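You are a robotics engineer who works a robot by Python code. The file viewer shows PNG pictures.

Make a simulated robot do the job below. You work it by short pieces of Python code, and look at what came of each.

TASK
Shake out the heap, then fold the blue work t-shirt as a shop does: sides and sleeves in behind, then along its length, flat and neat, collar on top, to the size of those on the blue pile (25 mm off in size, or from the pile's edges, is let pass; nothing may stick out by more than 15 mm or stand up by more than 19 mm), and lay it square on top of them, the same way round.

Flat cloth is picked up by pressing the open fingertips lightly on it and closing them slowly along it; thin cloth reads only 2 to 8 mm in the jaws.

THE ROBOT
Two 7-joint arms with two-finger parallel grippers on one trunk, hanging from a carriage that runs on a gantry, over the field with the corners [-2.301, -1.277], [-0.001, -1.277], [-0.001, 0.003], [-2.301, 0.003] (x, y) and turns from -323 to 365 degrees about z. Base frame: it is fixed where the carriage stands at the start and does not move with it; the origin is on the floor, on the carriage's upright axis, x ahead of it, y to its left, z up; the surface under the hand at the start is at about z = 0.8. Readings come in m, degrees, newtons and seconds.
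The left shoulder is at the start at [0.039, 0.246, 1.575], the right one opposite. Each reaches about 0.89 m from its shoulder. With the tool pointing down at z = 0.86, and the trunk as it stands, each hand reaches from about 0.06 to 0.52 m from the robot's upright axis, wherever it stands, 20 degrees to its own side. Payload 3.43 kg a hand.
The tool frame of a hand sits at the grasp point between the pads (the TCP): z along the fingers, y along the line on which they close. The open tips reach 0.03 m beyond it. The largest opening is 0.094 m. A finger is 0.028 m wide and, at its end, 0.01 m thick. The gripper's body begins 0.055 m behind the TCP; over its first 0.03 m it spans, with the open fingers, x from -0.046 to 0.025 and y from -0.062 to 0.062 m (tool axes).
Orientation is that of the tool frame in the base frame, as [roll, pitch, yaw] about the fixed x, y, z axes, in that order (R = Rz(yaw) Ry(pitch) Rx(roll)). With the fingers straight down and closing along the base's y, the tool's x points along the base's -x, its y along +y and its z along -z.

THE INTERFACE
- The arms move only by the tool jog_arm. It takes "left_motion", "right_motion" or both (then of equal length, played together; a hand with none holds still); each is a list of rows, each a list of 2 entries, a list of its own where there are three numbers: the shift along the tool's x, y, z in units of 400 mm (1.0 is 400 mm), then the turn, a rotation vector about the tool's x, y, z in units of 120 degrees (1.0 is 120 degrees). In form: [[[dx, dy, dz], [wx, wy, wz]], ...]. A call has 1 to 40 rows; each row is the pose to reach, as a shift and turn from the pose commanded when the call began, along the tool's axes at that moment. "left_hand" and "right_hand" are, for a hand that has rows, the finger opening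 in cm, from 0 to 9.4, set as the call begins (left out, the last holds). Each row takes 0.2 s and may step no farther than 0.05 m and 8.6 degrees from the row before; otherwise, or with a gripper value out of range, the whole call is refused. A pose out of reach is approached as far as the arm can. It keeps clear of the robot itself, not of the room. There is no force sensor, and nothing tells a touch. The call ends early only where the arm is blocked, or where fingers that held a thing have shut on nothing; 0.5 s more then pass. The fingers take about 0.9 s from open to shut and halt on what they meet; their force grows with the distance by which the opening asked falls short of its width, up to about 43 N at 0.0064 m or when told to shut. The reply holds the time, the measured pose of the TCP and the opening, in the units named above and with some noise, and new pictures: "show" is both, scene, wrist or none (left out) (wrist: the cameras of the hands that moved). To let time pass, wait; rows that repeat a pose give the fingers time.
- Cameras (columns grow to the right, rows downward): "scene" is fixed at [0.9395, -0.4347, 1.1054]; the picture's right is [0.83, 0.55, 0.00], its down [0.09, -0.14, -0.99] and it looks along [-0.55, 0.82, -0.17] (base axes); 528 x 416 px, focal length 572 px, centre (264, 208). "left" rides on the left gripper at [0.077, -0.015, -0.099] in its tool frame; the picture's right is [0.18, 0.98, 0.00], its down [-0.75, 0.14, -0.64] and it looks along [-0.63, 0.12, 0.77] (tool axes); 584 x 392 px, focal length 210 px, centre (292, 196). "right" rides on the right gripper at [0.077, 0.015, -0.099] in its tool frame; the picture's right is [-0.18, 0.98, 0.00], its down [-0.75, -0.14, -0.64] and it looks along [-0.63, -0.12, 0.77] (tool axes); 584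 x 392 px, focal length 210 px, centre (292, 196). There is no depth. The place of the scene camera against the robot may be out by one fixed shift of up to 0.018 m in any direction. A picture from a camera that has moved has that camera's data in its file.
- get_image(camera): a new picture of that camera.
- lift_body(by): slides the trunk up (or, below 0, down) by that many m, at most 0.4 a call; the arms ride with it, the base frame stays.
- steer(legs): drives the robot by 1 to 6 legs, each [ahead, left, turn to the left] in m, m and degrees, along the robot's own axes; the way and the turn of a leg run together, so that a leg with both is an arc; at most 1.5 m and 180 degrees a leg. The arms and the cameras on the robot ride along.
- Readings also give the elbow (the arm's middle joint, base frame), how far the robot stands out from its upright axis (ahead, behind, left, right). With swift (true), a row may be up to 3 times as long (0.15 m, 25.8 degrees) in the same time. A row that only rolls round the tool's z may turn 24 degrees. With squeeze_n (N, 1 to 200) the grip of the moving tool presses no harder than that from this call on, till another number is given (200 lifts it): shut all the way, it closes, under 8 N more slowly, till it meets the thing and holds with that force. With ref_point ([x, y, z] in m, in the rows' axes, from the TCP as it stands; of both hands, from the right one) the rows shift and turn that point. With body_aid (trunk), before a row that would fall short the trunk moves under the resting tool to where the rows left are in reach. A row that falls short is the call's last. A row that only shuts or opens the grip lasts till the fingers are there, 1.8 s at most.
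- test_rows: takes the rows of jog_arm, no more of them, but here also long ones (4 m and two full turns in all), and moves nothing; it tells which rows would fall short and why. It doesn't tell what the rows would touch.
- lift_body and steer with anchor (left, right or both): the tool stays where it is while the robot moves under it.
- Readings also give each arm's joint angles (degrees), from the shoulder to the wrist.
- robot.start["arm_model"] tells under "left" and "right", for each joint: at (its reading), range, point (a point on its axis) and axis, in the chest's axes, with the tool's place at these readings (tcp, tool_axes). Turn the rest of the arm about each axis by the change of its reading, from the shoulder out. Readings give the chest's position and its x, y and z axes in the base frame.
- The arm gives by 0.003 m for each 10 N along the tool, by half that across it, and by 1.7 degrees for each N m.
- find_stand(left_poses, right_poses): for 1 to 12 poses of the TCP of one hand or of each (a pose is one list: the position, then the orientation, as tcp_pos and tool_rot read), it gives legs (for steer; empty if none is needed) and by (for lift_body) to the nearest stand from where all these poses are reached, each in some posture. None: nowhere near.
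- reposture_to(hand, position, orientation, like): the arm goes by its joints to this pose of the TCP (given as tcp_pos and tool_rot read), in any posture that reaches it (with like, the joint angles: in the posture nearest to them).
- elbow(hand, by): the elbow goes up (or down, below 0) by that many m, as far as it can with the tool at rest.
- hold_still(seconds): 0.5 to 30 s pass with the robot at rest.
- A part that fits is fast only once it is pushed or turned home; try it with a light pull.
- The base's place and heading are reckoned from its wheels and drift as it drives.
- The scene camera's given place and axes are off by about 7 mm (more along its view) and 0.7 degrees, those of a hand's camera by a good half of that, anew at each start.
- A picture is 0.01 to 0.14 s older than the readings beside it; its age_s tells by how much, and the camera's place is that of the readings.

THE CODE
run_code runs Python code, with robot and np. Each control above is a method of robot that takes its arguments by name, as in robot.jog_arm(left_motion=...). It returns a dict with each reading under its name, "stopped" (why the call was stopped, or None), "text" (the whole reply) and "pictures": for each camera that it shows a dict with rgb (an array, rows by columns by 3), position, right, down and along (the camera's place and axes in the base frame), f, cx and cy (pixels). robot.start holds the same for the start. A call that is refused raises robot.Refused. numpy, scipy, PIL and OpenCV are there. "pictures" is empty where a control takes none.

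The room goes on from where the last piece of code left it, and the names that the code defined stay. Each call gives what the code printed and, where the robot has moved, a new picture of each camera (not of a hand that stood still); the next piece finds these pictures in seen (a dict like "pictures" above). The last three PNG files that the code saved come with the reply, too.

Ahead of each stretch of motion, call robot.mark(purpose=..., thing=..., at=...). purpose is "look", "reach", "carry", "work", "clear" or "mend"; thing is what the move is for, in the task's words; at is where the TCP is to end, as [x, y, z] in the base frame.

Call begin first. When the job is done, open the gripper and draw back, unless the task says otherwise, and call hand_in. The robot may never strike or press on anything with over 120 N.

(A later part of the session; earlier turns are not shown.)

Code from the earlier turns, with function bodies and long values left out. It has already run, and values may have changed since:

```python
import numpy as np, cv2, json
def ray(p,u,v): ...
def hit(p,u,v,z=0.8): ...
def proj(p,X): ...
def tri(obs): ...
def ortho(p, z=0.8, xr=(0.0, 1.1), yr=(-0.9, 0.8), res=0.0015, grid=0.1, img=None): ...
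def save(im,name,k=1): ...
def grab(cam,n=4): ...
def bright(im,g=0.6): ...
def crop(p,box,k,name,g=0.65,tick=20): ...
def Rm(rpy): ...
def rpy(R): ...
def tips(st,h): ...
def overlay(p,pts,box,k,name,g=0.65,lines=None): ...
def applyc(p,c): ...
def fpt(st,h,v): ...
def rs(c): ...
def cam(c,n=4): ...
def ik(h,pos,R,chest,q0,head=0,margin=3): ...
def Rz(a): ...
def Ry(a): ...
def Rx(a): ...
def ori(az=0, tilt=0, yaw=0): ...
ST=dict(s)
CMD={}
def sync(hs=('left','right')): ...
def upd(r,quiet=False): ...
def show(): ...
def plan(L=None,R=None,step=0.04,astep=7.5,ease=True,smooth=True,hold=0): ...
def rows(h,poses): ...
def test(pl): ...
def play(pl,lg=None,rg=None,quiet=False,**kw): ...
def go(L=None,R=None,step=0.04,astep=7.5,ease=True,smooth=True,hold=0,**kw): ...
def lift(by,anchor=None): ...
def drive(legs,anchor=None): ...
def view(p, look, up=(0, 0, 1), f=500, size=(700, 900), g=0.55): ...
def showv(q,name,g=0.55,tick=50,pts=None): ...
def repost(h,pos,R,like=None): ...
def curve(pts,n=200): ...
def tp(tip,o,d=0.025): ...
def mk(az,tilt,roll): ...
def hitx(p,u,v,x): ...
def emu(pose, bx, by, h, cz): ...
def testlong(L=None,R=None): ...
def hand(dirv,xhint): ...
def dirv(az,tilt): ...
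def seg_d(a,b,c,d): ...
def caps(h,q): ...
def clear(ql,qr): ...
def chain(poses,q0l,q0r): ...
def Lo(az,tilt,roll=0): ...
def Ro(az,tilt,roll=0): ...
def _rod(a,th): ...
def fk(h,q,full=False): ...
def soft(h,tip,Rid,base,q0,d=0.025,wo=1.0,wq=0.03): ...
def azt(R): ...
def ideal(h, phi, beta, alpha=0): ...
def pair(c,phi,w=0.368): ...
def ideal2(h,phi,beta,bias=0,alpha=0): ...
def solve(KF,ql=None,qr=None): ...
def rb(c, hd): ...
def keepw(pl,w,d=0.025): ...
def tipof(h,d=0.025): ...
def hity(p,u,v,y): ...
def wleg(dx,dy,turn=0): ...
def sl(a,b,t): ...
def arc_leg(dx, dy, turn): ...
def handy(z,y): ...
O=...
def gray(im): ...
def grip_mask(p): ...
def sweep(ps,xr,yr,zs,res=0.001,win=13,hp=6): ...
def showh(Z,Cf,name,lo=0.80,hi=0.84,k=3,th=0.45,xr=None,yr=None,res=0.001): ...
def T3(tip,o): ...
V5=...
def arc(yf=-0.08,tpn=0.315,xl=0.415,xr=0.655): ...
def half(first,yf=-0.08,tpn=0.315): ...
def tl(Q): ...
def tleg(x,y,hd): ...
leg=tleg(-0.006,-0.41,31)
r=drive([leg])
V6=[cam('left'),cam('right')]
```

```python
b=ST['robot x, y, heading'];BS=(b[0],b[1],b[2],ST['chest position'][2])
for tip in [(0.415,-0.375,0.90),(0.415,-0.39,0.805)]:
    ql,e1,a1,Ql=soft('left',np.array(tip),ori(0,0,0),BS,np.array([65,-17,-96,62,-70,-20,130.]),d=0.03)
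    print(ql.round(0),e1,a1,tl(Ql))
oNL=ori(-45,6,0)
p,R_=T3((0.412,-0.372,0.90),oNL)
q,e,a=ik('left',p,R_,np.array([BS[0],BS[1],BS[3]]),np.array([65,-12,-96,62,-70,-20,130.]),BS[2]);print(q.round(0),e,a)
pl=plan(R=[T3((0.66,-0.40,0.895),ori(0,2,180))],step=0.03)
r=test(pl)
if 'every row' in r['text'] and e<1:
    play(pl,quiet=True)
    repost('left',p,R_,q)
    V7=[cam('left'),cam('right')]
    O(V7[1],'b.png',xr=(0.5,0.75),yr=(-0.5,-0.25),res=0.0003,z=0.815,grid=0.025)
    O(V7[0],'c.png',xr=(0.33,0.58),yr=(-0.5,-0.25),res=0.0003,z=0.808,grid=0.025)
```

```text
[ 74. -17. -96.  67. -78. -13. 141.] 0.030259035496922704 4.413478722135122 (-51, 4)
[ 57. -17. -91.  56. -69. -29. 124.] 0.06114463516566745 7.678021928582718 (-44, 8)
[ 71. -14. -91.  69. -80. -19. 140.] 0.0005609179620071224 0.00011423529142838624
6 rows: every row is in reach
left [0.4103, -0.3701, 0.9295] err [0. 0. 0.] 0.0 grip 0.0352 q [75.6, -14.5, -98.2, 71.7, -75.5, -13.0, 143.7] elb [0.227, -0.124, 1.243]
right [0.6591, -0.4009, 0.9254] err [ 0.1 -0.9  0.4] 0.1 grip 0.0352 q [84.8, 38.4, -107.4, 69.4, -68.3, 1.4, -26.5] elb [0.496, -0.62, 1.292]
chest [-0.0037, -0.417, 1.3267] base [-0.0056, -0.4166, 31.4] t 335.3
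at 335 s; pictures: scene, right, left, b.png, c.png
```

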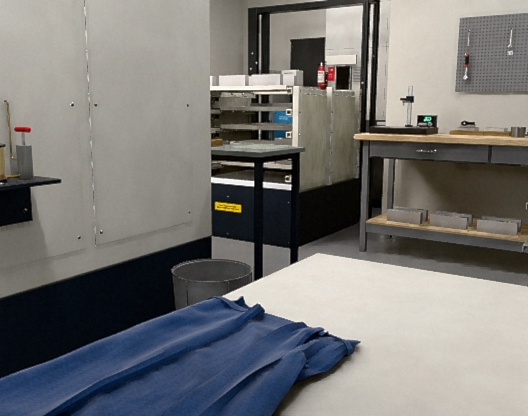

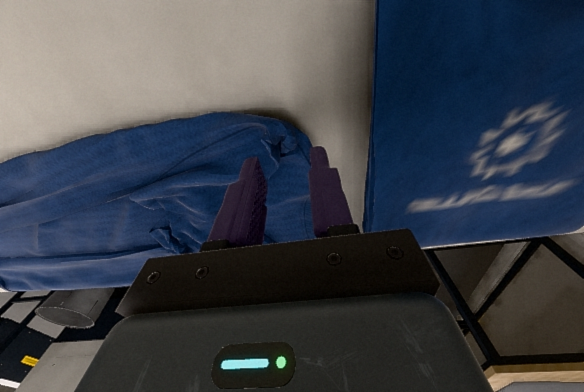

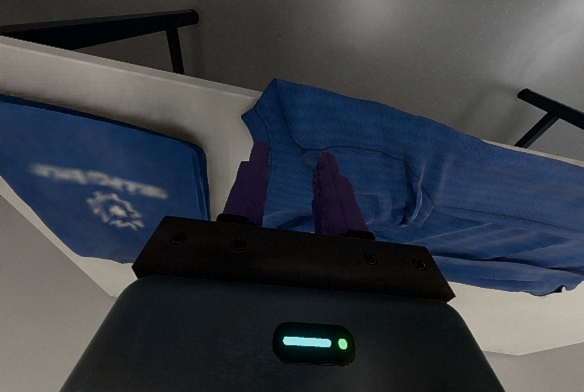

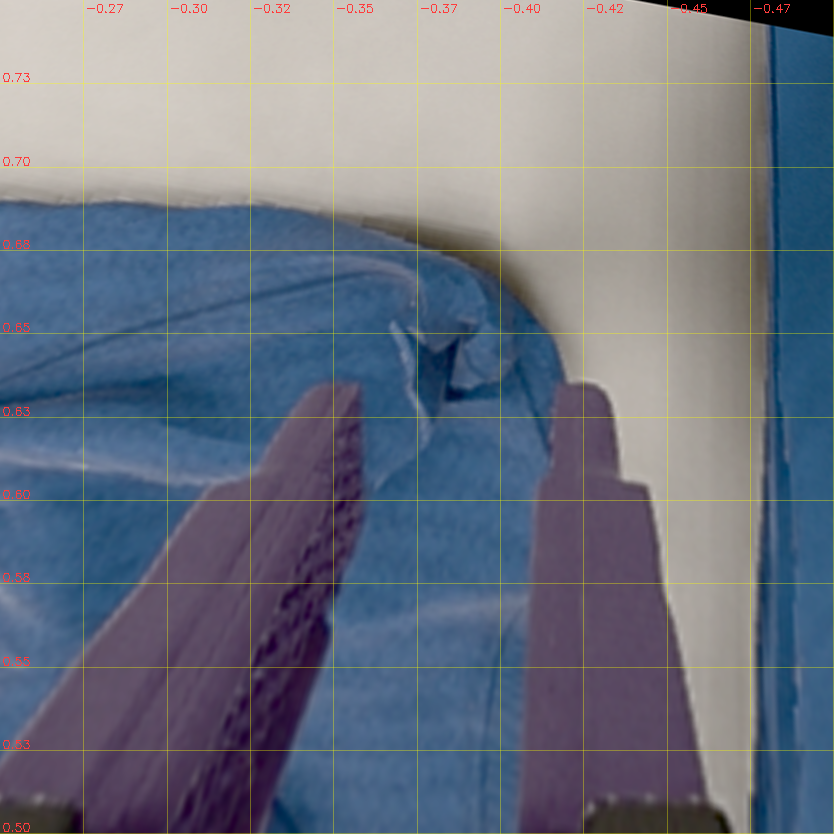

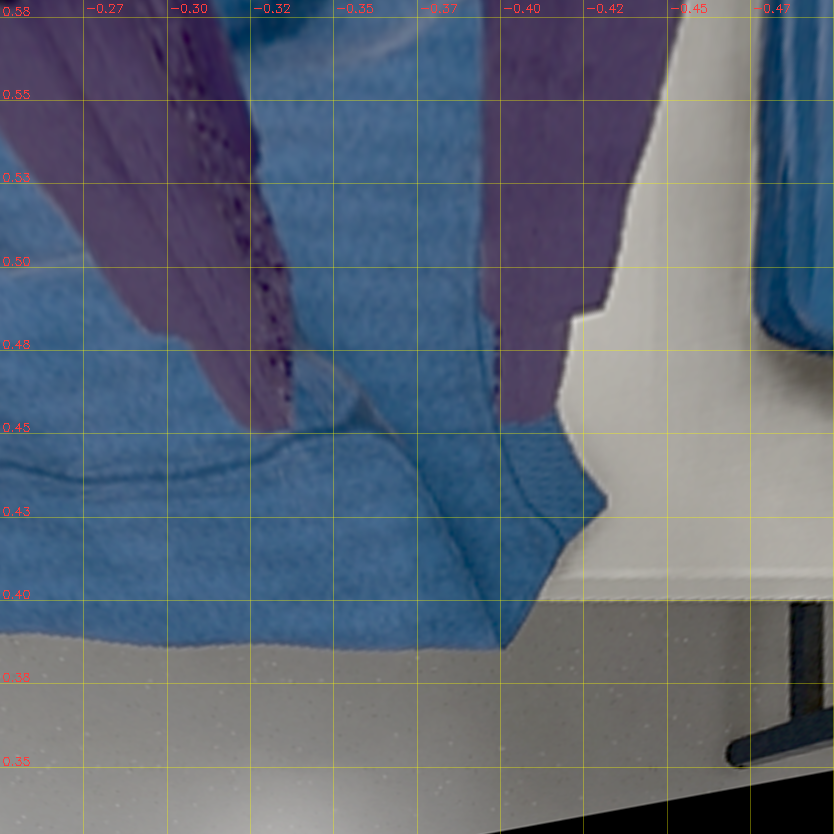

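```python
oNL=ori(0,8,0);oFR2=ori(0,1,180)
L=[T3((0.411,-0.398,0.84),oNL),T3((0.411,-0.400,0.803),oNL)]
R=[T3((0.651,-0.398,0.85),oFR2),T3((0.65,-0.398,0.803),oFR2)]
pl=plan(L,R,step=0.02,astep=6)
r=test(pl)
L2=L+[T3((0.411,-0.385,0.83),oNL),T3((0.411,-0.24,0.965),ori(60,10,0)),T3((0.411,-0.09,1.11),ori(60,18,0))]
R2=R+[T3((0.652,-0.385,0.83),oFR2),T3((0.653,-0.24,0.965),ori(60,10,180)),T3((0.653,-0.09,1.11),ori(60,22,180))]
r2=test(plan(L2,R2,step=0.03))
```

```text
7 rows: every row is in reach
20 rows: every row is in reach
at 335 s; pictures: scene
```

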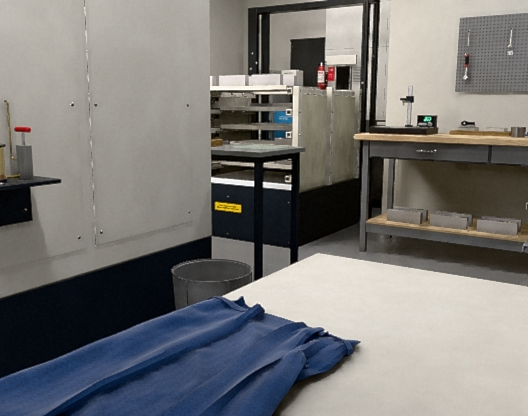

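```python
play(pl,lg=4.5,rg=4.6)
pl_=cam('left');pr_=cam('right')
crop(pl_,(150,40,450,260),3,'a.png',g=0.55);crop(pr_,(130,40,430,260),3,'b.png',g=0.55)
```

```text
left [0.4069, -0.4009, 0.8342] err [ 0.1 -0.9  1.5] 0.1 grip 0.0451 q [64.5, -22.0, -106.3, 58.1, -66.4, -22.6, 137.8] elb [0.214, -0.178, 1.189]
right [0.6502, -0.3987, 0.8349] err [ 0.7 -0.7  1.9] 0.2 grip 0.0462 q [75.1, 32.6, -108.9, 58.5, -59.9, 2.0, -30.1] elb [0.487, -0.592, 1.24]
chest [-0.0035, -0.4171, 1.3275] base [-0.0056, -0.4166, 31.4] t 337.0
at 337 s; pictures: scene, right, left, a.png, b.png
```

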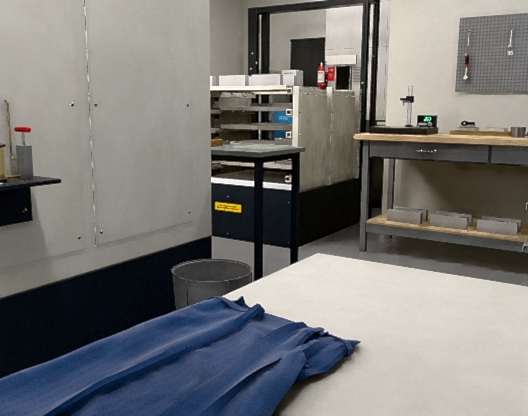

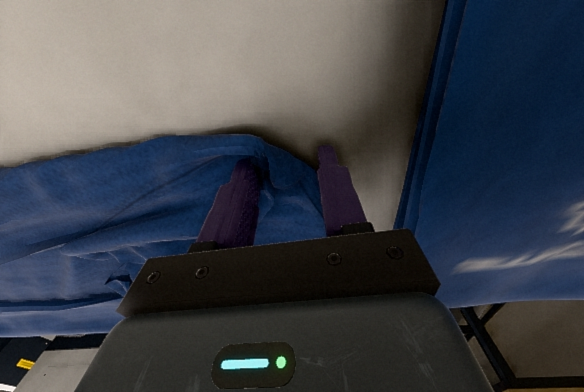

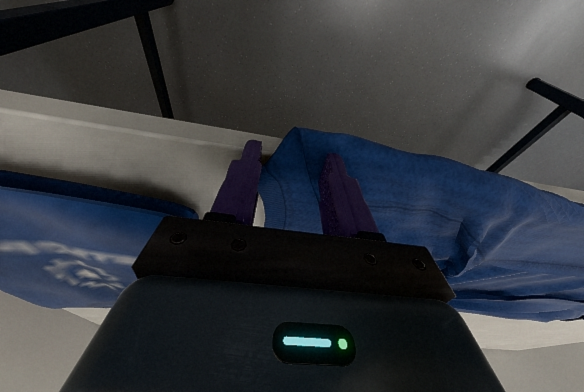

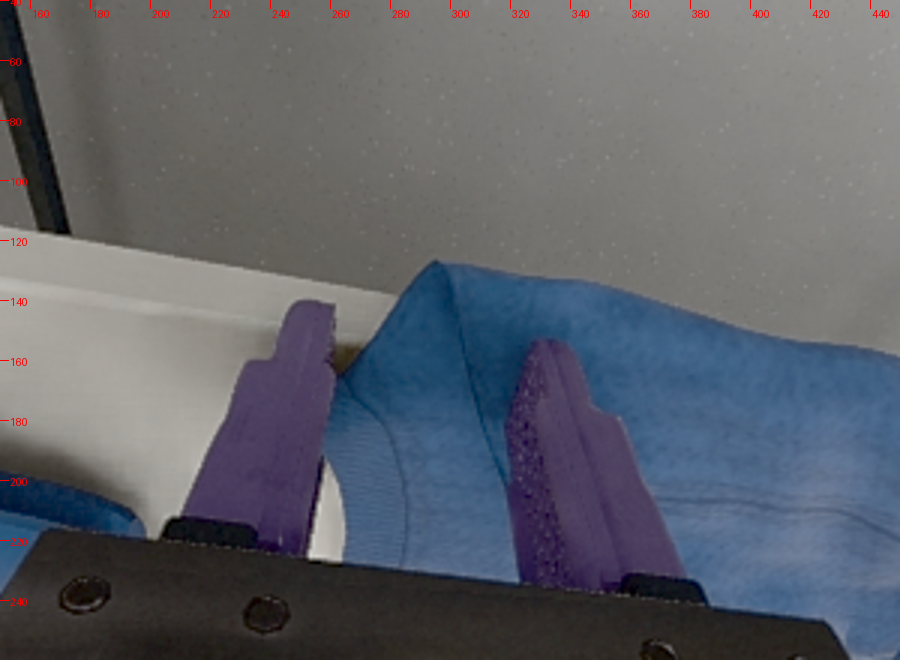

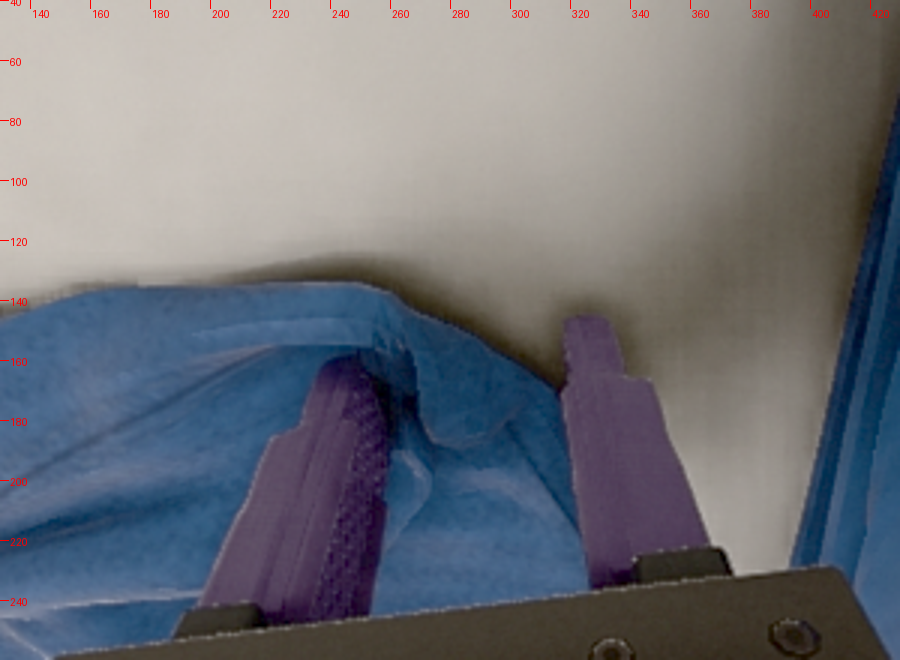

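```python
go(L=[T3((0.412,-0.400,0.802),oNL)],R=[T3((0.649,-0.398,0.802),oFR2)],hold=6,lg=0,rg=0)
pl_=cam('left');pr_=cam('right')
crop(pl_,(150,40,450,260),3,'a.png',g=0.55);crop(pr_,(130,40,430,260),3,'b.png',g=0.55)
```

```text
left [0.4085, -0.3996, 0.8342] err [0.7 0.4 2.5] 0.5 grip 0.0057 q [64.4, -22.0, -106.0, 57.6, -66.6, -22.4, 137.6] elb [0.214, -0.179, 1.189]
right [0.6501, -0.398, 0.8349] err [1.6 0.  2.9] 0.3 grip 0.0053 q [75.1, 32.8, -108.7, 58.8, -59.8, 1.8, -30.0] elb [0.487, -0.593, 1.24]
chest [-0.0031, -0.4169, 1.3272] base [-0.0056, -0.4166, 31.4] t 339.1
at 339 s; pictures: scene, right, left, a.png, b.png
```

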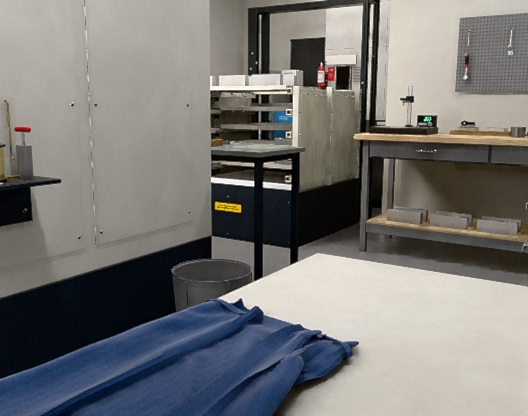

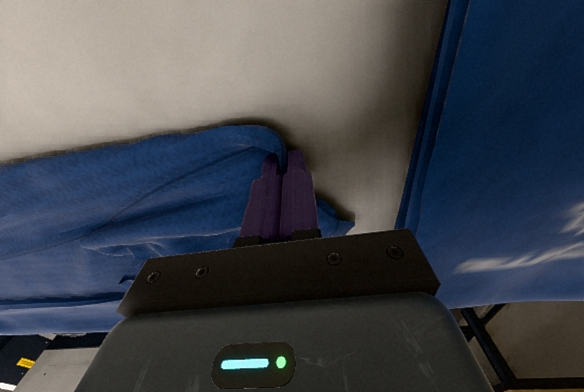

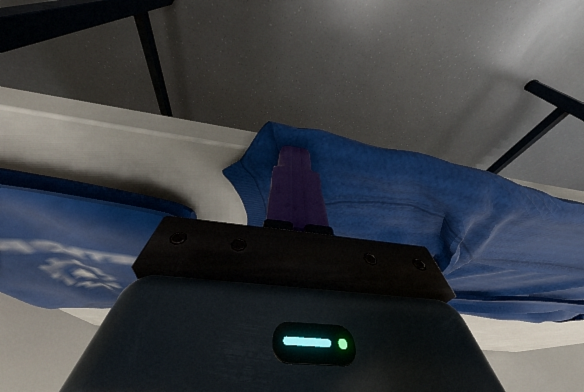

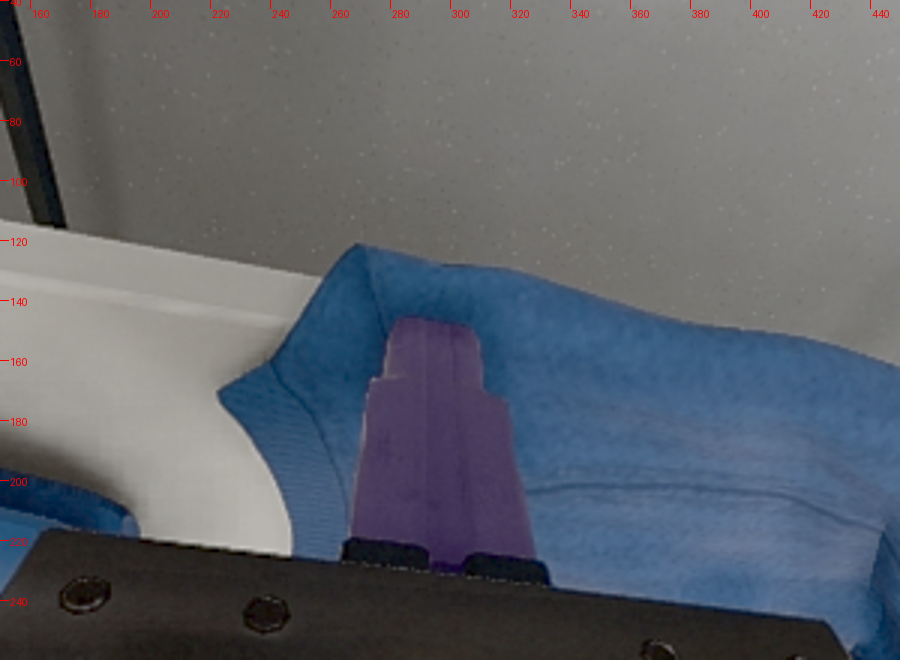

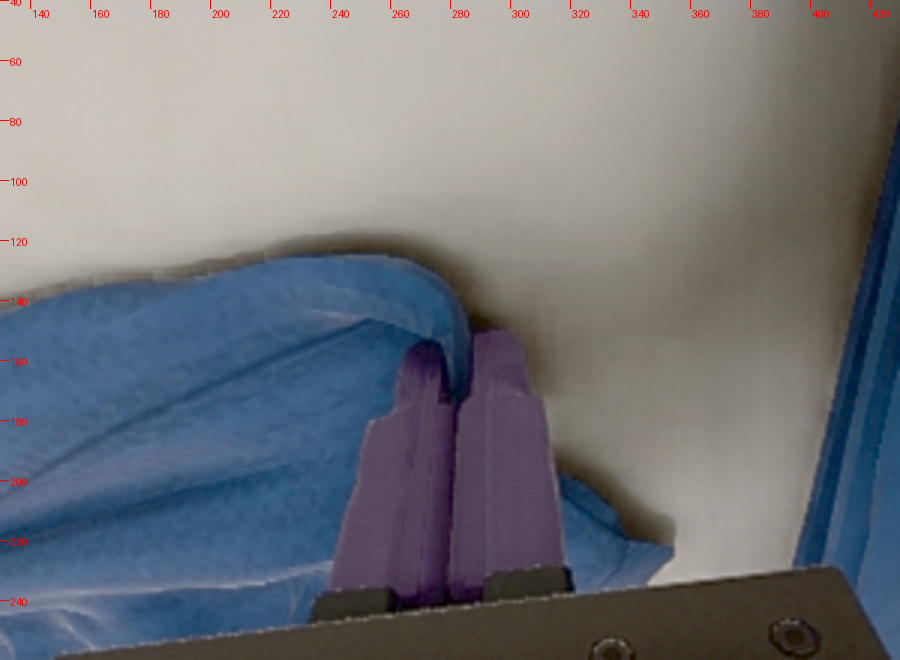

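```python
pl_=cam('left',10)
crop(pl_,(250,120,340,220),9,'a.png',g=0.45,tick=10)
O(pl_,'b.png',xr=(0.36,0.5),yr=(-0.47,-0.33),res=0.0002,z=0.806,grid=0.01)
r=robot.hold_still(seconds=0.5);upd(r,True);show()
```

```text
left [0.4085, -0.3995, 0.8342] err [0.7 0.5 2.5] 0.5 grip 0.0 q [64.4, -22.0, -106.0, 57.6, -66.6, -22.4, 137.5] elb [0.214, -0.179, 1.189]
right [0.6501, -0.3979, 0.8349] err [1.6 0.1 2.9] 0.3 grip 0.0053 q [75.1, 32.8, -108.8, 58.8, -59.8, 1.8, -30.0] elb [0.487, -0.593, 1.24]
chest [-0.0031, -0.4168, 1.3272] base [-0.0056, -0.4166, 31.4] t 340.0
at 340 s; pictures: scene, a.png, b.png
```

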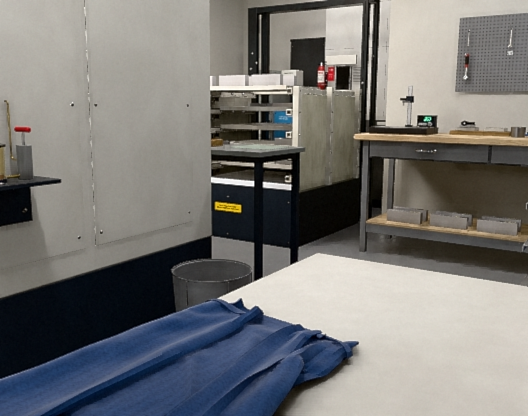

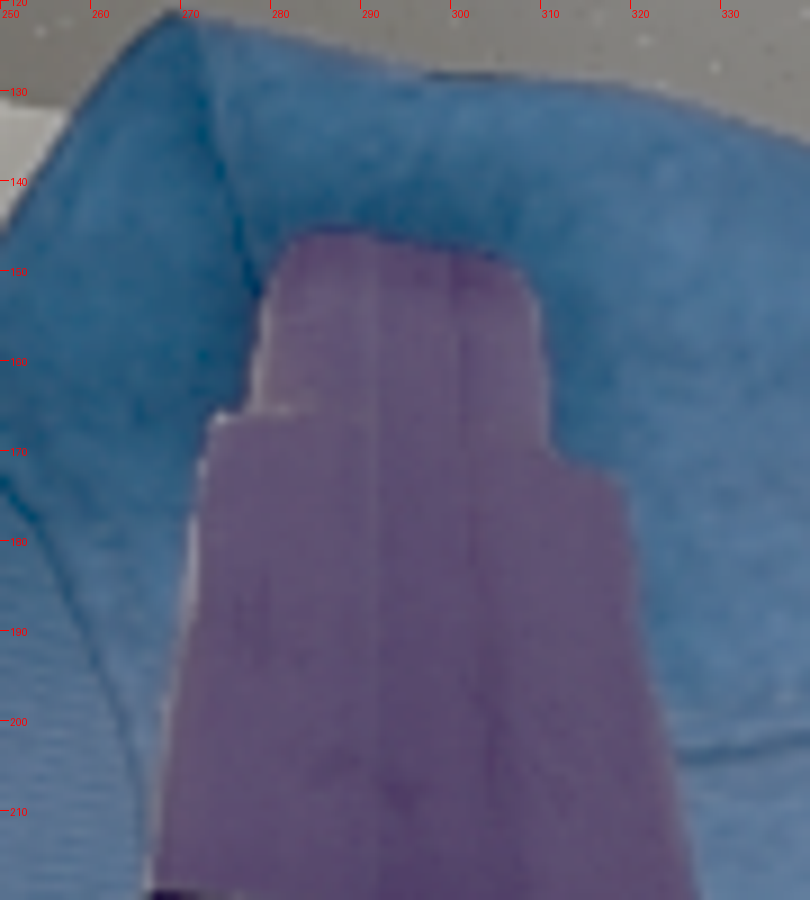

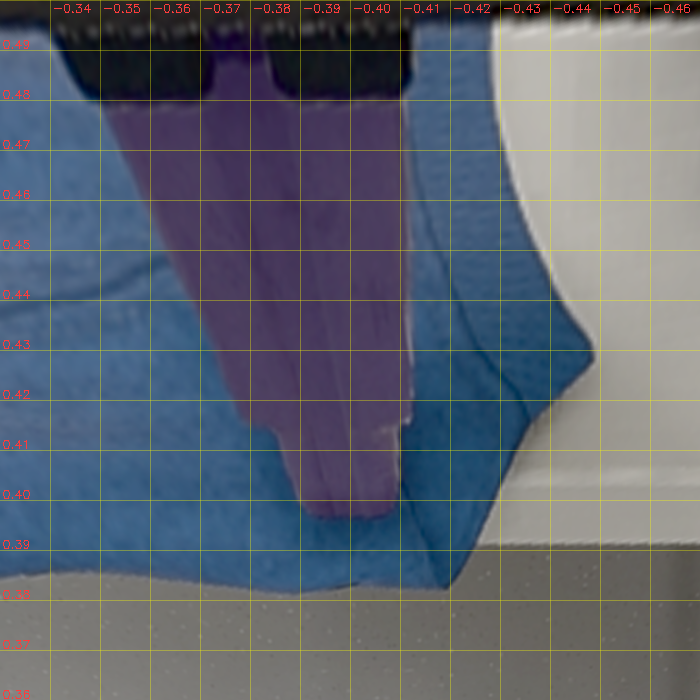

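```python
robot.mark(purpose='mend',thing='blue work t-shirt: near shoulder, missed pinch',at=[0.43,-0.41,0.834])
oNL=ori(0,14,-28)
L=[T3((0.412,-0.399,0.822),ori(0,9,-3)),T3((0.418,-0.40,0.84),ori(0,11,-15)),T3((0.428,-0.404,0.845),oNL)]
R=[T3((0.649,-0.398,0.808),oFR2),T3((0.662,-0.399,0.812),oFR2),T3((0.68,-0.40,0.812),oFR2)]
pl=plan(L,R,step=0.012,astep=6)
r=test(pl)
if 'every row' in r['text']:
    play(pl,lg=4.0)
    pl_=cam('left',6);pr_=cam('right')
    O(pl_,'b.png',xr=(0.36,0.54),yr=(-0.48,-0.30),res=0.00025,z=0.806,grid=0.01)
    O(pr_,'a.png',xr=(0.4,0.78),yr=(-0.5,0.1),res=0.0007,z=0.812,grid=0.05)
```

```text
7 rows: every row is in reach
left [0.4209, -0.4039, 0.8747] err [0.2 0.1 0.6] 0.4 grip 0.04 q [72.2, -21.0, -108.6, 67.3, -64.4, -22.2, 118.0] elb [0.226, -0.164, 1.224]
right [0.6798, -0.4012, 0.842] err [ 0.3 -1.2  0. ] 0.2 grip 0.0051 q [75.7, 29.3, -109.9, 48.9, -60.5, 6.7, -35.1] elb [0.485, -0.572, 1.24]
chest [-0.0037, -0.4169, 1.3272] base [-0.0056, -0.4166, 31.4] t 341.9
at 342 s; pictures: scene, right, left, b.png, a.png
```

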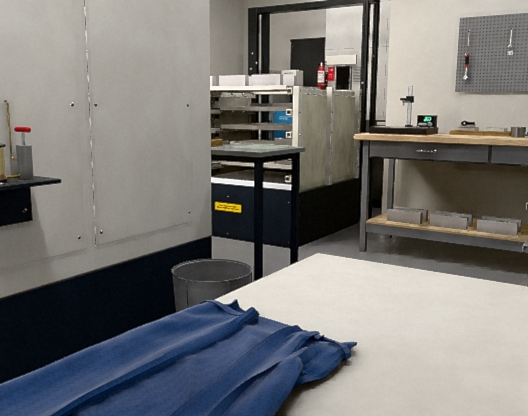

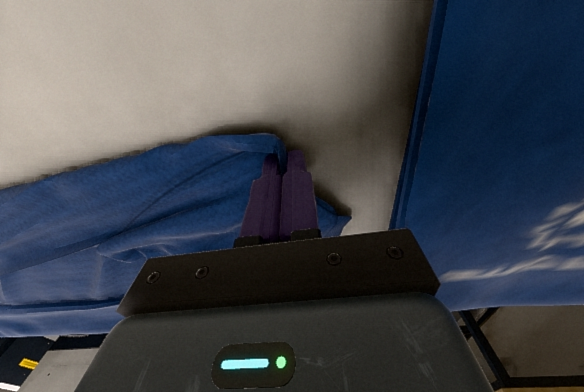

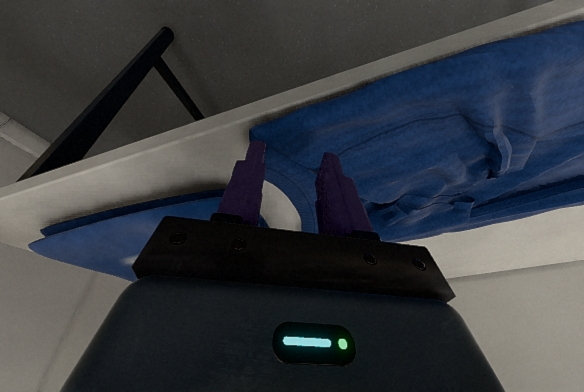

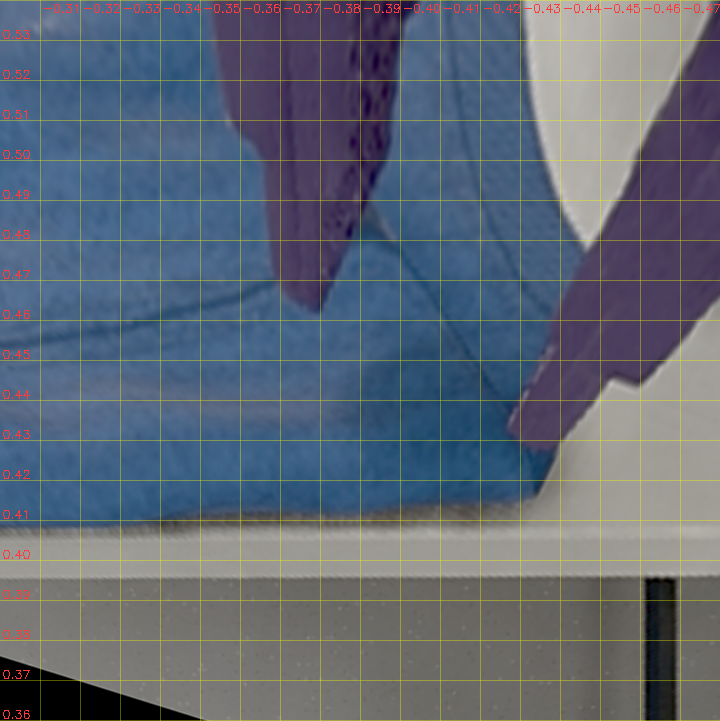

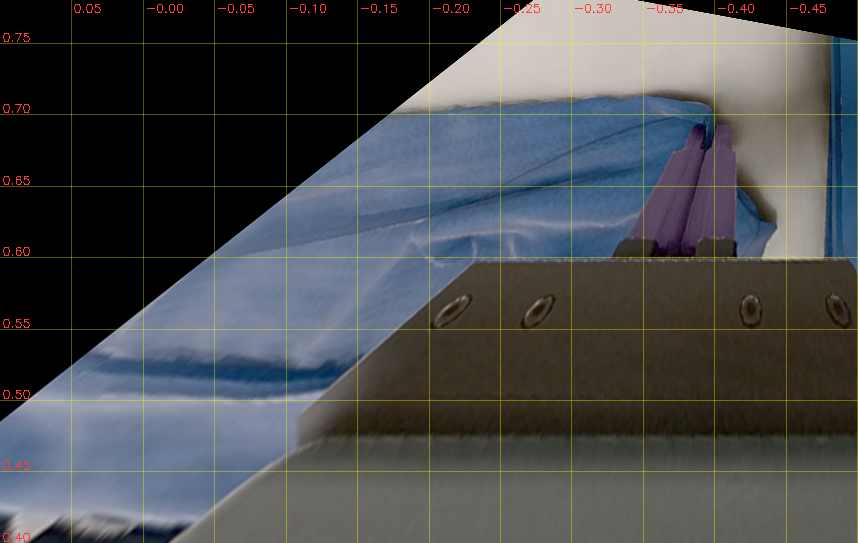

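```python
for tilt,az,yw in [(14,0,-28),(18,0,-28),(20,-5,-35),(24,-10,-40)]:
    o=ori(az,tilt,yw)
    print(tilt,az,yw,end=' ');r=test(plan(L=[T3((0.436,-0.422,0.83),o),T3((0.44,-0.425,0.806),o)],step=0.012))
    c=np.array([0.44,-0.425,0.806]);print('   corners dz',[round(float((o@np.array([sx*0.014,sy*w,0]))[2])*1000,1) for w in (0.02,0.03) for sy in (-1,1) for sx in (-1,1)])
```

```text
14 0 -28 6 rows: every row is in reach
   corners dz [0.7, -5.3, 5.3, -0.7, -0.4, -6.4, 6.4, 0.4]
18 0 -28 6 rows: every row is in reach
   corners dz [0.9, -6.7, 6.7, -0.9, -0.5, -8.2, 8.2, 0.5]
20 -5 -35 6 rows: every row is in reach
   corners dz [0.7, -7.6, 7.6, -0.7, -1.0, -9.3, 9.3, 1.0]
24 -10 -40 6 rows: every row is in reach
   corners dz [0.9, -9.0, 9.0, -0.9, -1.2, -11.0, 11.0, 1.2]
at 342 s; pictures: scene
```

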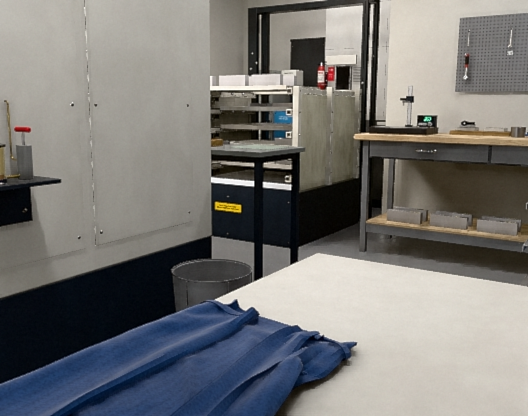

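```python
best=None
for tilt,az in [(9,60),(10,45),(11,30),(12,15),(14,0)]:
    o=ori(az,tilt,-26)
    low=min(float((o@np.array([sx*0.012,-0.025,0]))[2]) for sx in (-1,1))
    pl=plan(L=[T3((0.435,-0.423,0.826),o),T3((0.437,-0.425,0.7995-low),o)],step=0.012)
    print(tilt,az,round(low,4),end=' ');r=test(pl)
    if 'every row' in r['text']: best=(o,pl);break
if best:
    oNL,pl=best
    play(pl)
    pl_=cam('left',6)
    crop(pl_,(150,40,450,260),3,'a.png',g=0.5)
    O(pl_,'b.png',xr=(0.38,0.52),yr=(-0.49,-0.35),res=0.0002,z=0.805,grid=0.01)
```

```text
9 60 -0.004 6 rows: left hand would fall short: row 2, 3, 4, 5, 6 (row 2: joint 2 at its end (1 is at the shoulder); short by 0.006 m and 2.0 degrees; no clear posture reaches the last pose from here; it does with the tool turned by [-6.0, -13.0, -2.0] degrees about the base axes; with body_aid the robot looks for a place from which the rows are in reach)
10 45 -0.0048 6 rows: left hand would fall short: row 2, 3, 4, 5, 6 (row 2: joint 2 at its end (1 is at the shoulder); short by 0.004 m and 1.0 degrees; no clear posture reaches the last pose from here; it does with the tool turned by [-6.0, -13.0, -2.0] degrees about the base axes; with body_aid the robot looks for a place from which the rows are in reach)
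11 30 -0.0052 6 rows: left hand would fall short: row 3, 4, 5, 6 (row 3: joint 2 at its end (1 is at the shoulder); short by 0.009 m and 2.0 degrees; no clear posture reaches the last pose from here; it does with the tool turned by [-6.0, -13.0, -2.0] degrees about the base axes; with body_aid the robot looks for a place from which the rows are in reach)
12 15 -0.0053 6 rows: left hand would fall short: row 3, 4, 5, 6 (row 3: the arm would meet the robot's body; short by 0.004 m and 1.0 degrees; no clear posture reaches the last pose from here; it does with the tool turned by [-13.0, 7.0, -2.0] degrees about the base axes; with body_aid the robot looks for a place from which the rows are in reach)
14 0 -0.0053 6 rows: every row is in reach
left [0.4294, -0.4256, 0.8351] err [-0.3 -0.6  1.2] 0.5 grip 0.04 q [58.3, -23.5, -99.0, 53.4, -63.3, -34.6, 102.9] elb [0.203, -0.195, 1.166]
right [0.6799, -0.401, 0.8423] err [ 0.4 -1.   0.3] 0.2 grip 0.0051 q [75.7, 29.2, -109.9, 48.8, -60.6, 6.7, -35.0] elb [0.485, -0.572, 1.24]
chest [-0.0036, -0.417, 1.3273] base [-0.0056, -0.4166, 31.4] t 343.8
at 344 s; pictures: scene, left, a.png, b.png
```

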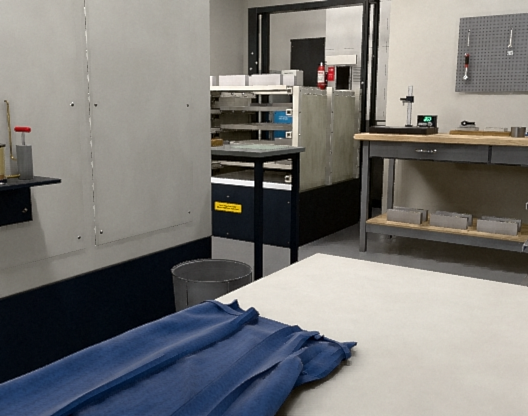

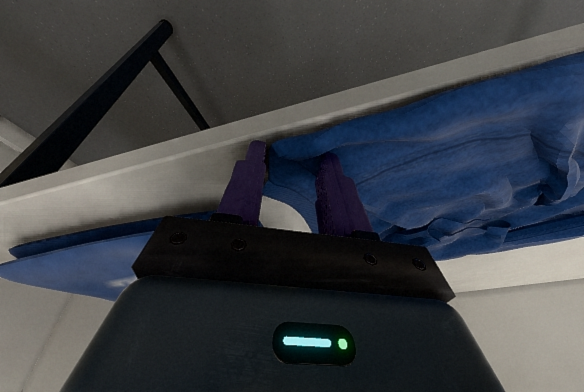

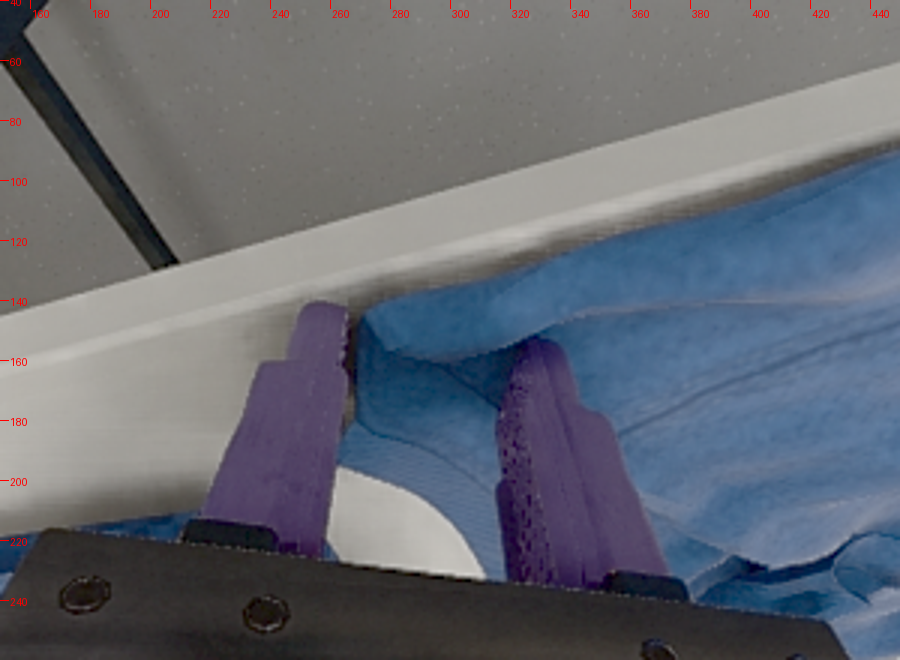

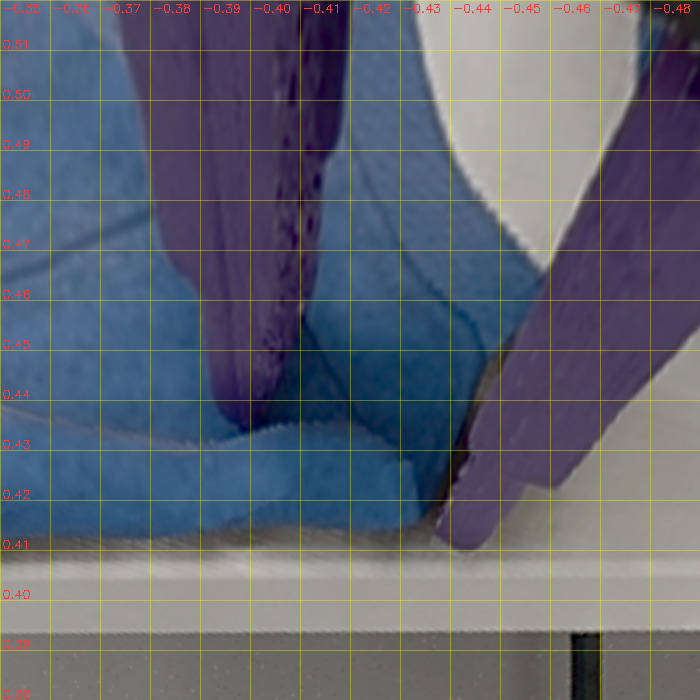

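```python
p0=CMD['left'][0]
go(L=[(p0+[0,0,-0.002],oNL)],hold=1,quiet=True)
go(L=[(None,None)],hold=1,lg=0)
pl_=cam('left',6)
crop(pl_,(150,40,450,260),3,'a.png',g=0.5)
```

```text
left [0.4316, -0.4252, 0.8356] err [ 1.9 -0.2  3.7] 0.4 grip 0.0033 q [58.4, -23.7, -99.0, 53.1, -63.1, -34.6, 102.8] elb [0.203, -0.196, 1.167]
right [0.6805, -0.4007, 0.8426] err [ 1.  -0.7  0.6] 0.2 grip 0.0051 q [75.7, 29.2, -109.9, 48.8, -60.6, 6.7, -35.0] elb [0.485, -0.572, 1.24]
chest [-0.0032, -0.4168, 1.3273] base [-0.0056, -0.4166, 31.4] t 345.5
at 346 s; pictures: scene, left, a.png
```

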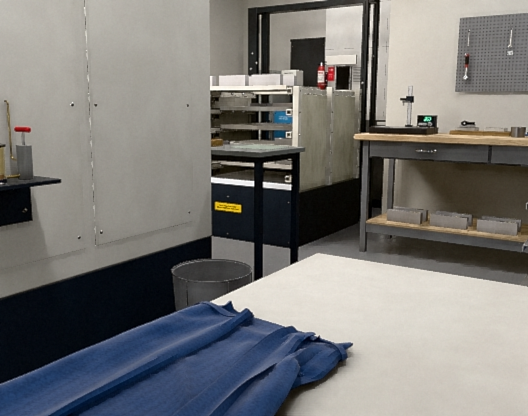

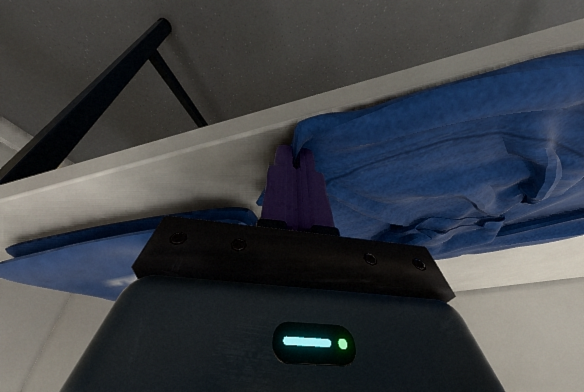

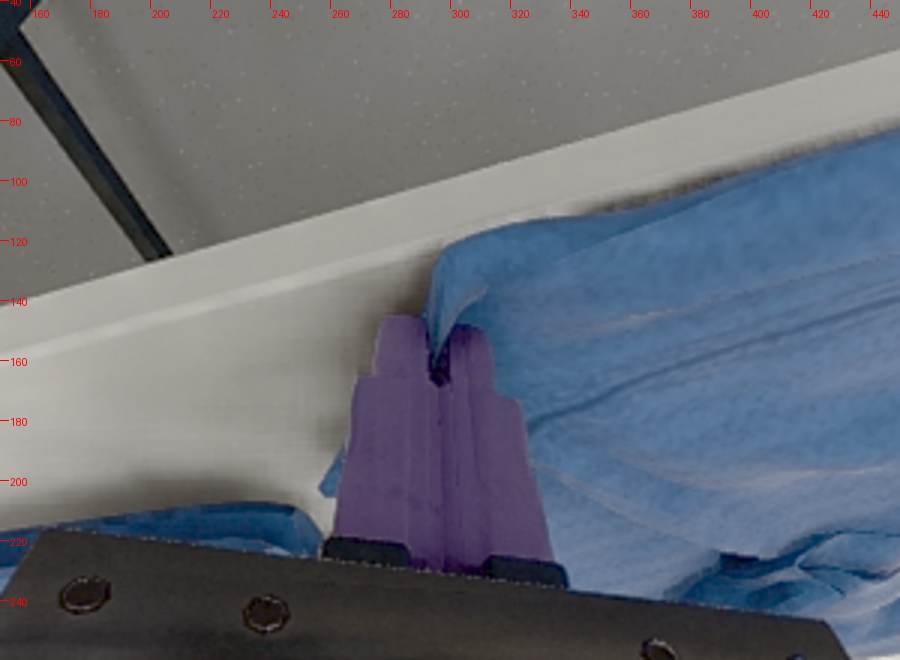

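```python
ps_=cam('scene',8)
a=ortho(V5[2],z=0.806,xr=(0.36,0.74),yr=(-0.12,0.30),res=0.0008,grid=0.05,img=bright(V5[2]['rgb'],0.55))
b=ortho(ps_,z=0.806,xr=(0.36,0.74),yr=(-0.12,0.30),res=0.0008,grid=0.05,img=bright(ps_['rgb'],0.55))
save(np.hstack([a,b]),'a.png')
O(pl_,'b.png',xr=(0.36,0.74),yr=(-0.5,0.1),res=0.0007,z=0.81,grid=0.05)
O(cam('right'),'c.png',xr=(0.4,0.78),yr=(-0.5,0.1),res=0.0007,z=0.812,grid=0.05)
```

```text
at 346 s; pictures: a.png, b.png, c.png
```

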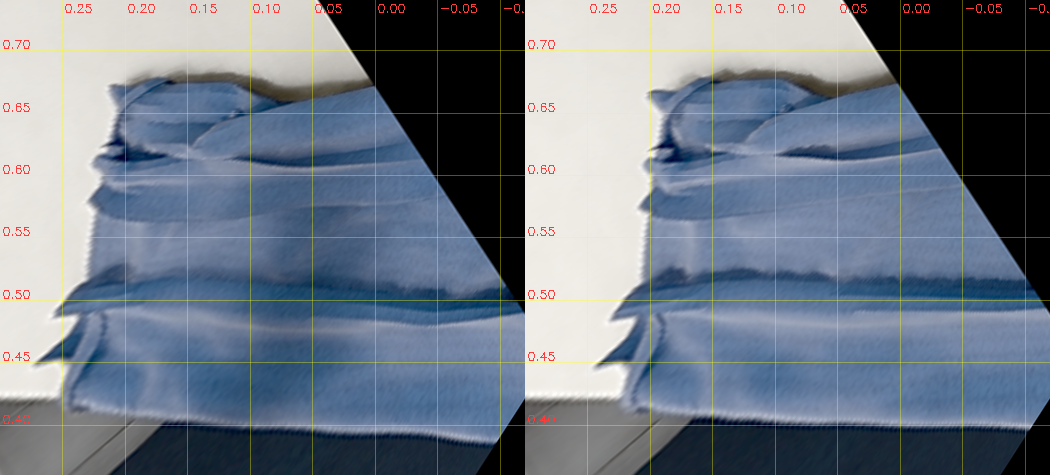

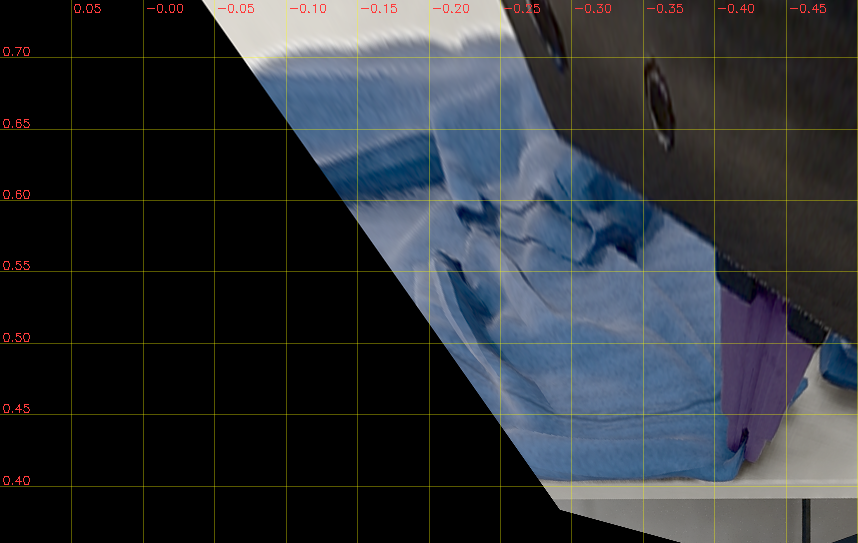

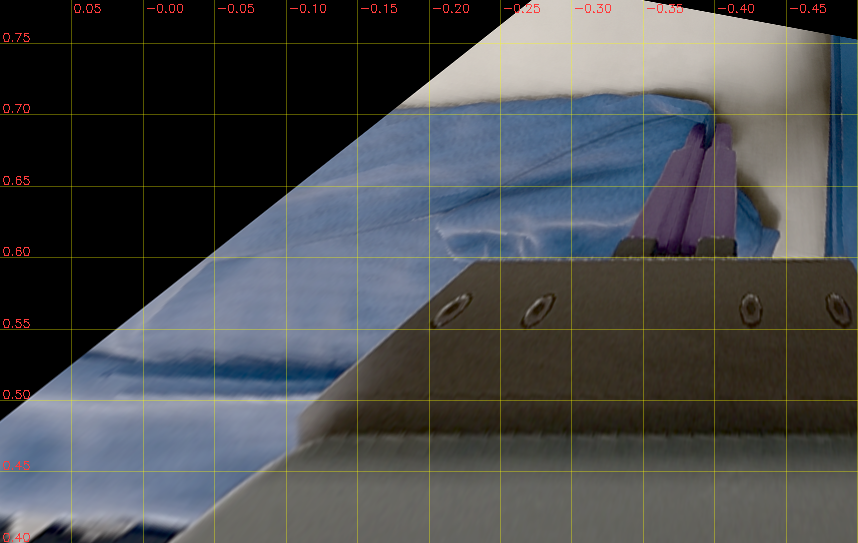

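```python
b=ST['robot x, y, heading'];cz=ST['chest position'][2]
aL=ori(-55,24,-20);aR=ori(55,18,180)
Lup=[T3((0.438,-0.408,0.826),oNL),T3((0.437,-0.33,0.888),ori(-20,14,-22)),T3((0.437,-0.21,1.0),ori(-45,18,-20)),T3((0.437,-0.105,1.098),aL)]
Rup=[T3((0.679,-0.392,0.826),oFR2),T3((0.678,-0.324,0.888),ori(55,5,180)),T3((0.677,-0.206,1.0),ori(55,12,180)),T3((0.677,-0.101,1.098),aR)]
plu=plan(Lup,Rup,step=0.03,astep=6);r=test(plu)
for (by2,hd2) in [(-0.01,33),(-0.03,33),(-0.02,30)]:
    L=[plu['left'][i] for i in range(0,len(plu['left']),2)]+[Lup[-1]];R=[plu['right'][i] for i in range(0,len(plu['right']),2)]+[Rup[-1]]
    n0=len(L)
    for s in np.linspace(0,1,9)[1:]:
        st=(b[0],b[1]+(by2-b[1])*s,b[2]+(hd2-b[2])*s,cz)
        L.append(emu(Lup[-1],*st));R.append(emu(Rup[-1],*st))
    Ldn=[T3((0.437,0.0,1.005),ori(-60,16,-5)),T3((0.437,0.1,0.905),ori(-80,14,10)),T3((0.437,0.19,0.83),ori(-90,15,20)),T3((0.437,0.207,0.825),ori(-90,15,22))]
    Rdn=[T3((0.677,0.004,1.005),ori(55,10,180)),T3((0.677,0.104,0.905),ori(55,6,180)),T3((0.677,0.194,0.83),ori(50,8,180)),T3((0.677,0.21,0.825),ori(45,12,180))]
    L+=[emu(p,*st) for p in Ldn];R+=[emu(p,*st) for p in Rdn]
    print(by2,hd2,n0,len(L),testlong(L,R)[:700])
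```

```text
16 rows: every row is in reach
-0.01 33 9 21 every row is in reach
-0.03 33 9 21 every row is in reach
-0.02 30 9 21 right hand would fall short: row 20 (row 20: joint 3 at its end (1 is at the shoulder); short by 0.01 m and 0.0 degrees; the last pose is in reach with the trunk moved by -0.15 m; with body_aid the robot looks for a place from which the rows are in reach)
at 346 s; pictures: scene
```

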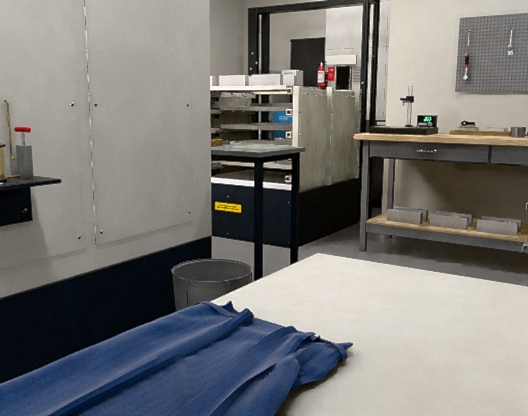

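```python
robot.mark(purpose='work',thing='blue work t-shirt: fold along its length, collar on top',at=[0.677,0.207,0.855])
play(plu)
pl_=cam('left');pr_=cam('right');ps_=cam('scene')
save(bright(pl_['rgb'],0.55),'a.png');save(bright(pr_['rgb'],0.55),'b.png');save(cv2.resize(bright(ps_['rgb'],0.6),None,fx=2,fy=2),'c.png')
```

```text
left [0.429, -0.0944, 1.1244] err [-1.   0.6 -1. ] 0.4 grip 0.0031 q [94.9, 29.3, -89.5, 90.2, -70.6, 14.2, 103.6] elb [0.096, 0.093, 1.353]
right [0.671, -0.1092, 1.1269] err [-0.7 -0.6  0.4] 0.3 grip 0.0051 q [98.7, -7.9, -122.4, 18.6, -66.5, 32.4, -22.4] elb [0.403, -0.373, 1.36]
chest [-0.0038, -0.4171, 1.3264] base [-0.0056, -0.4166, 31.4] t 349.2
at 351 s; pictures: scene, right, left, a.png, b.png, c.png
```

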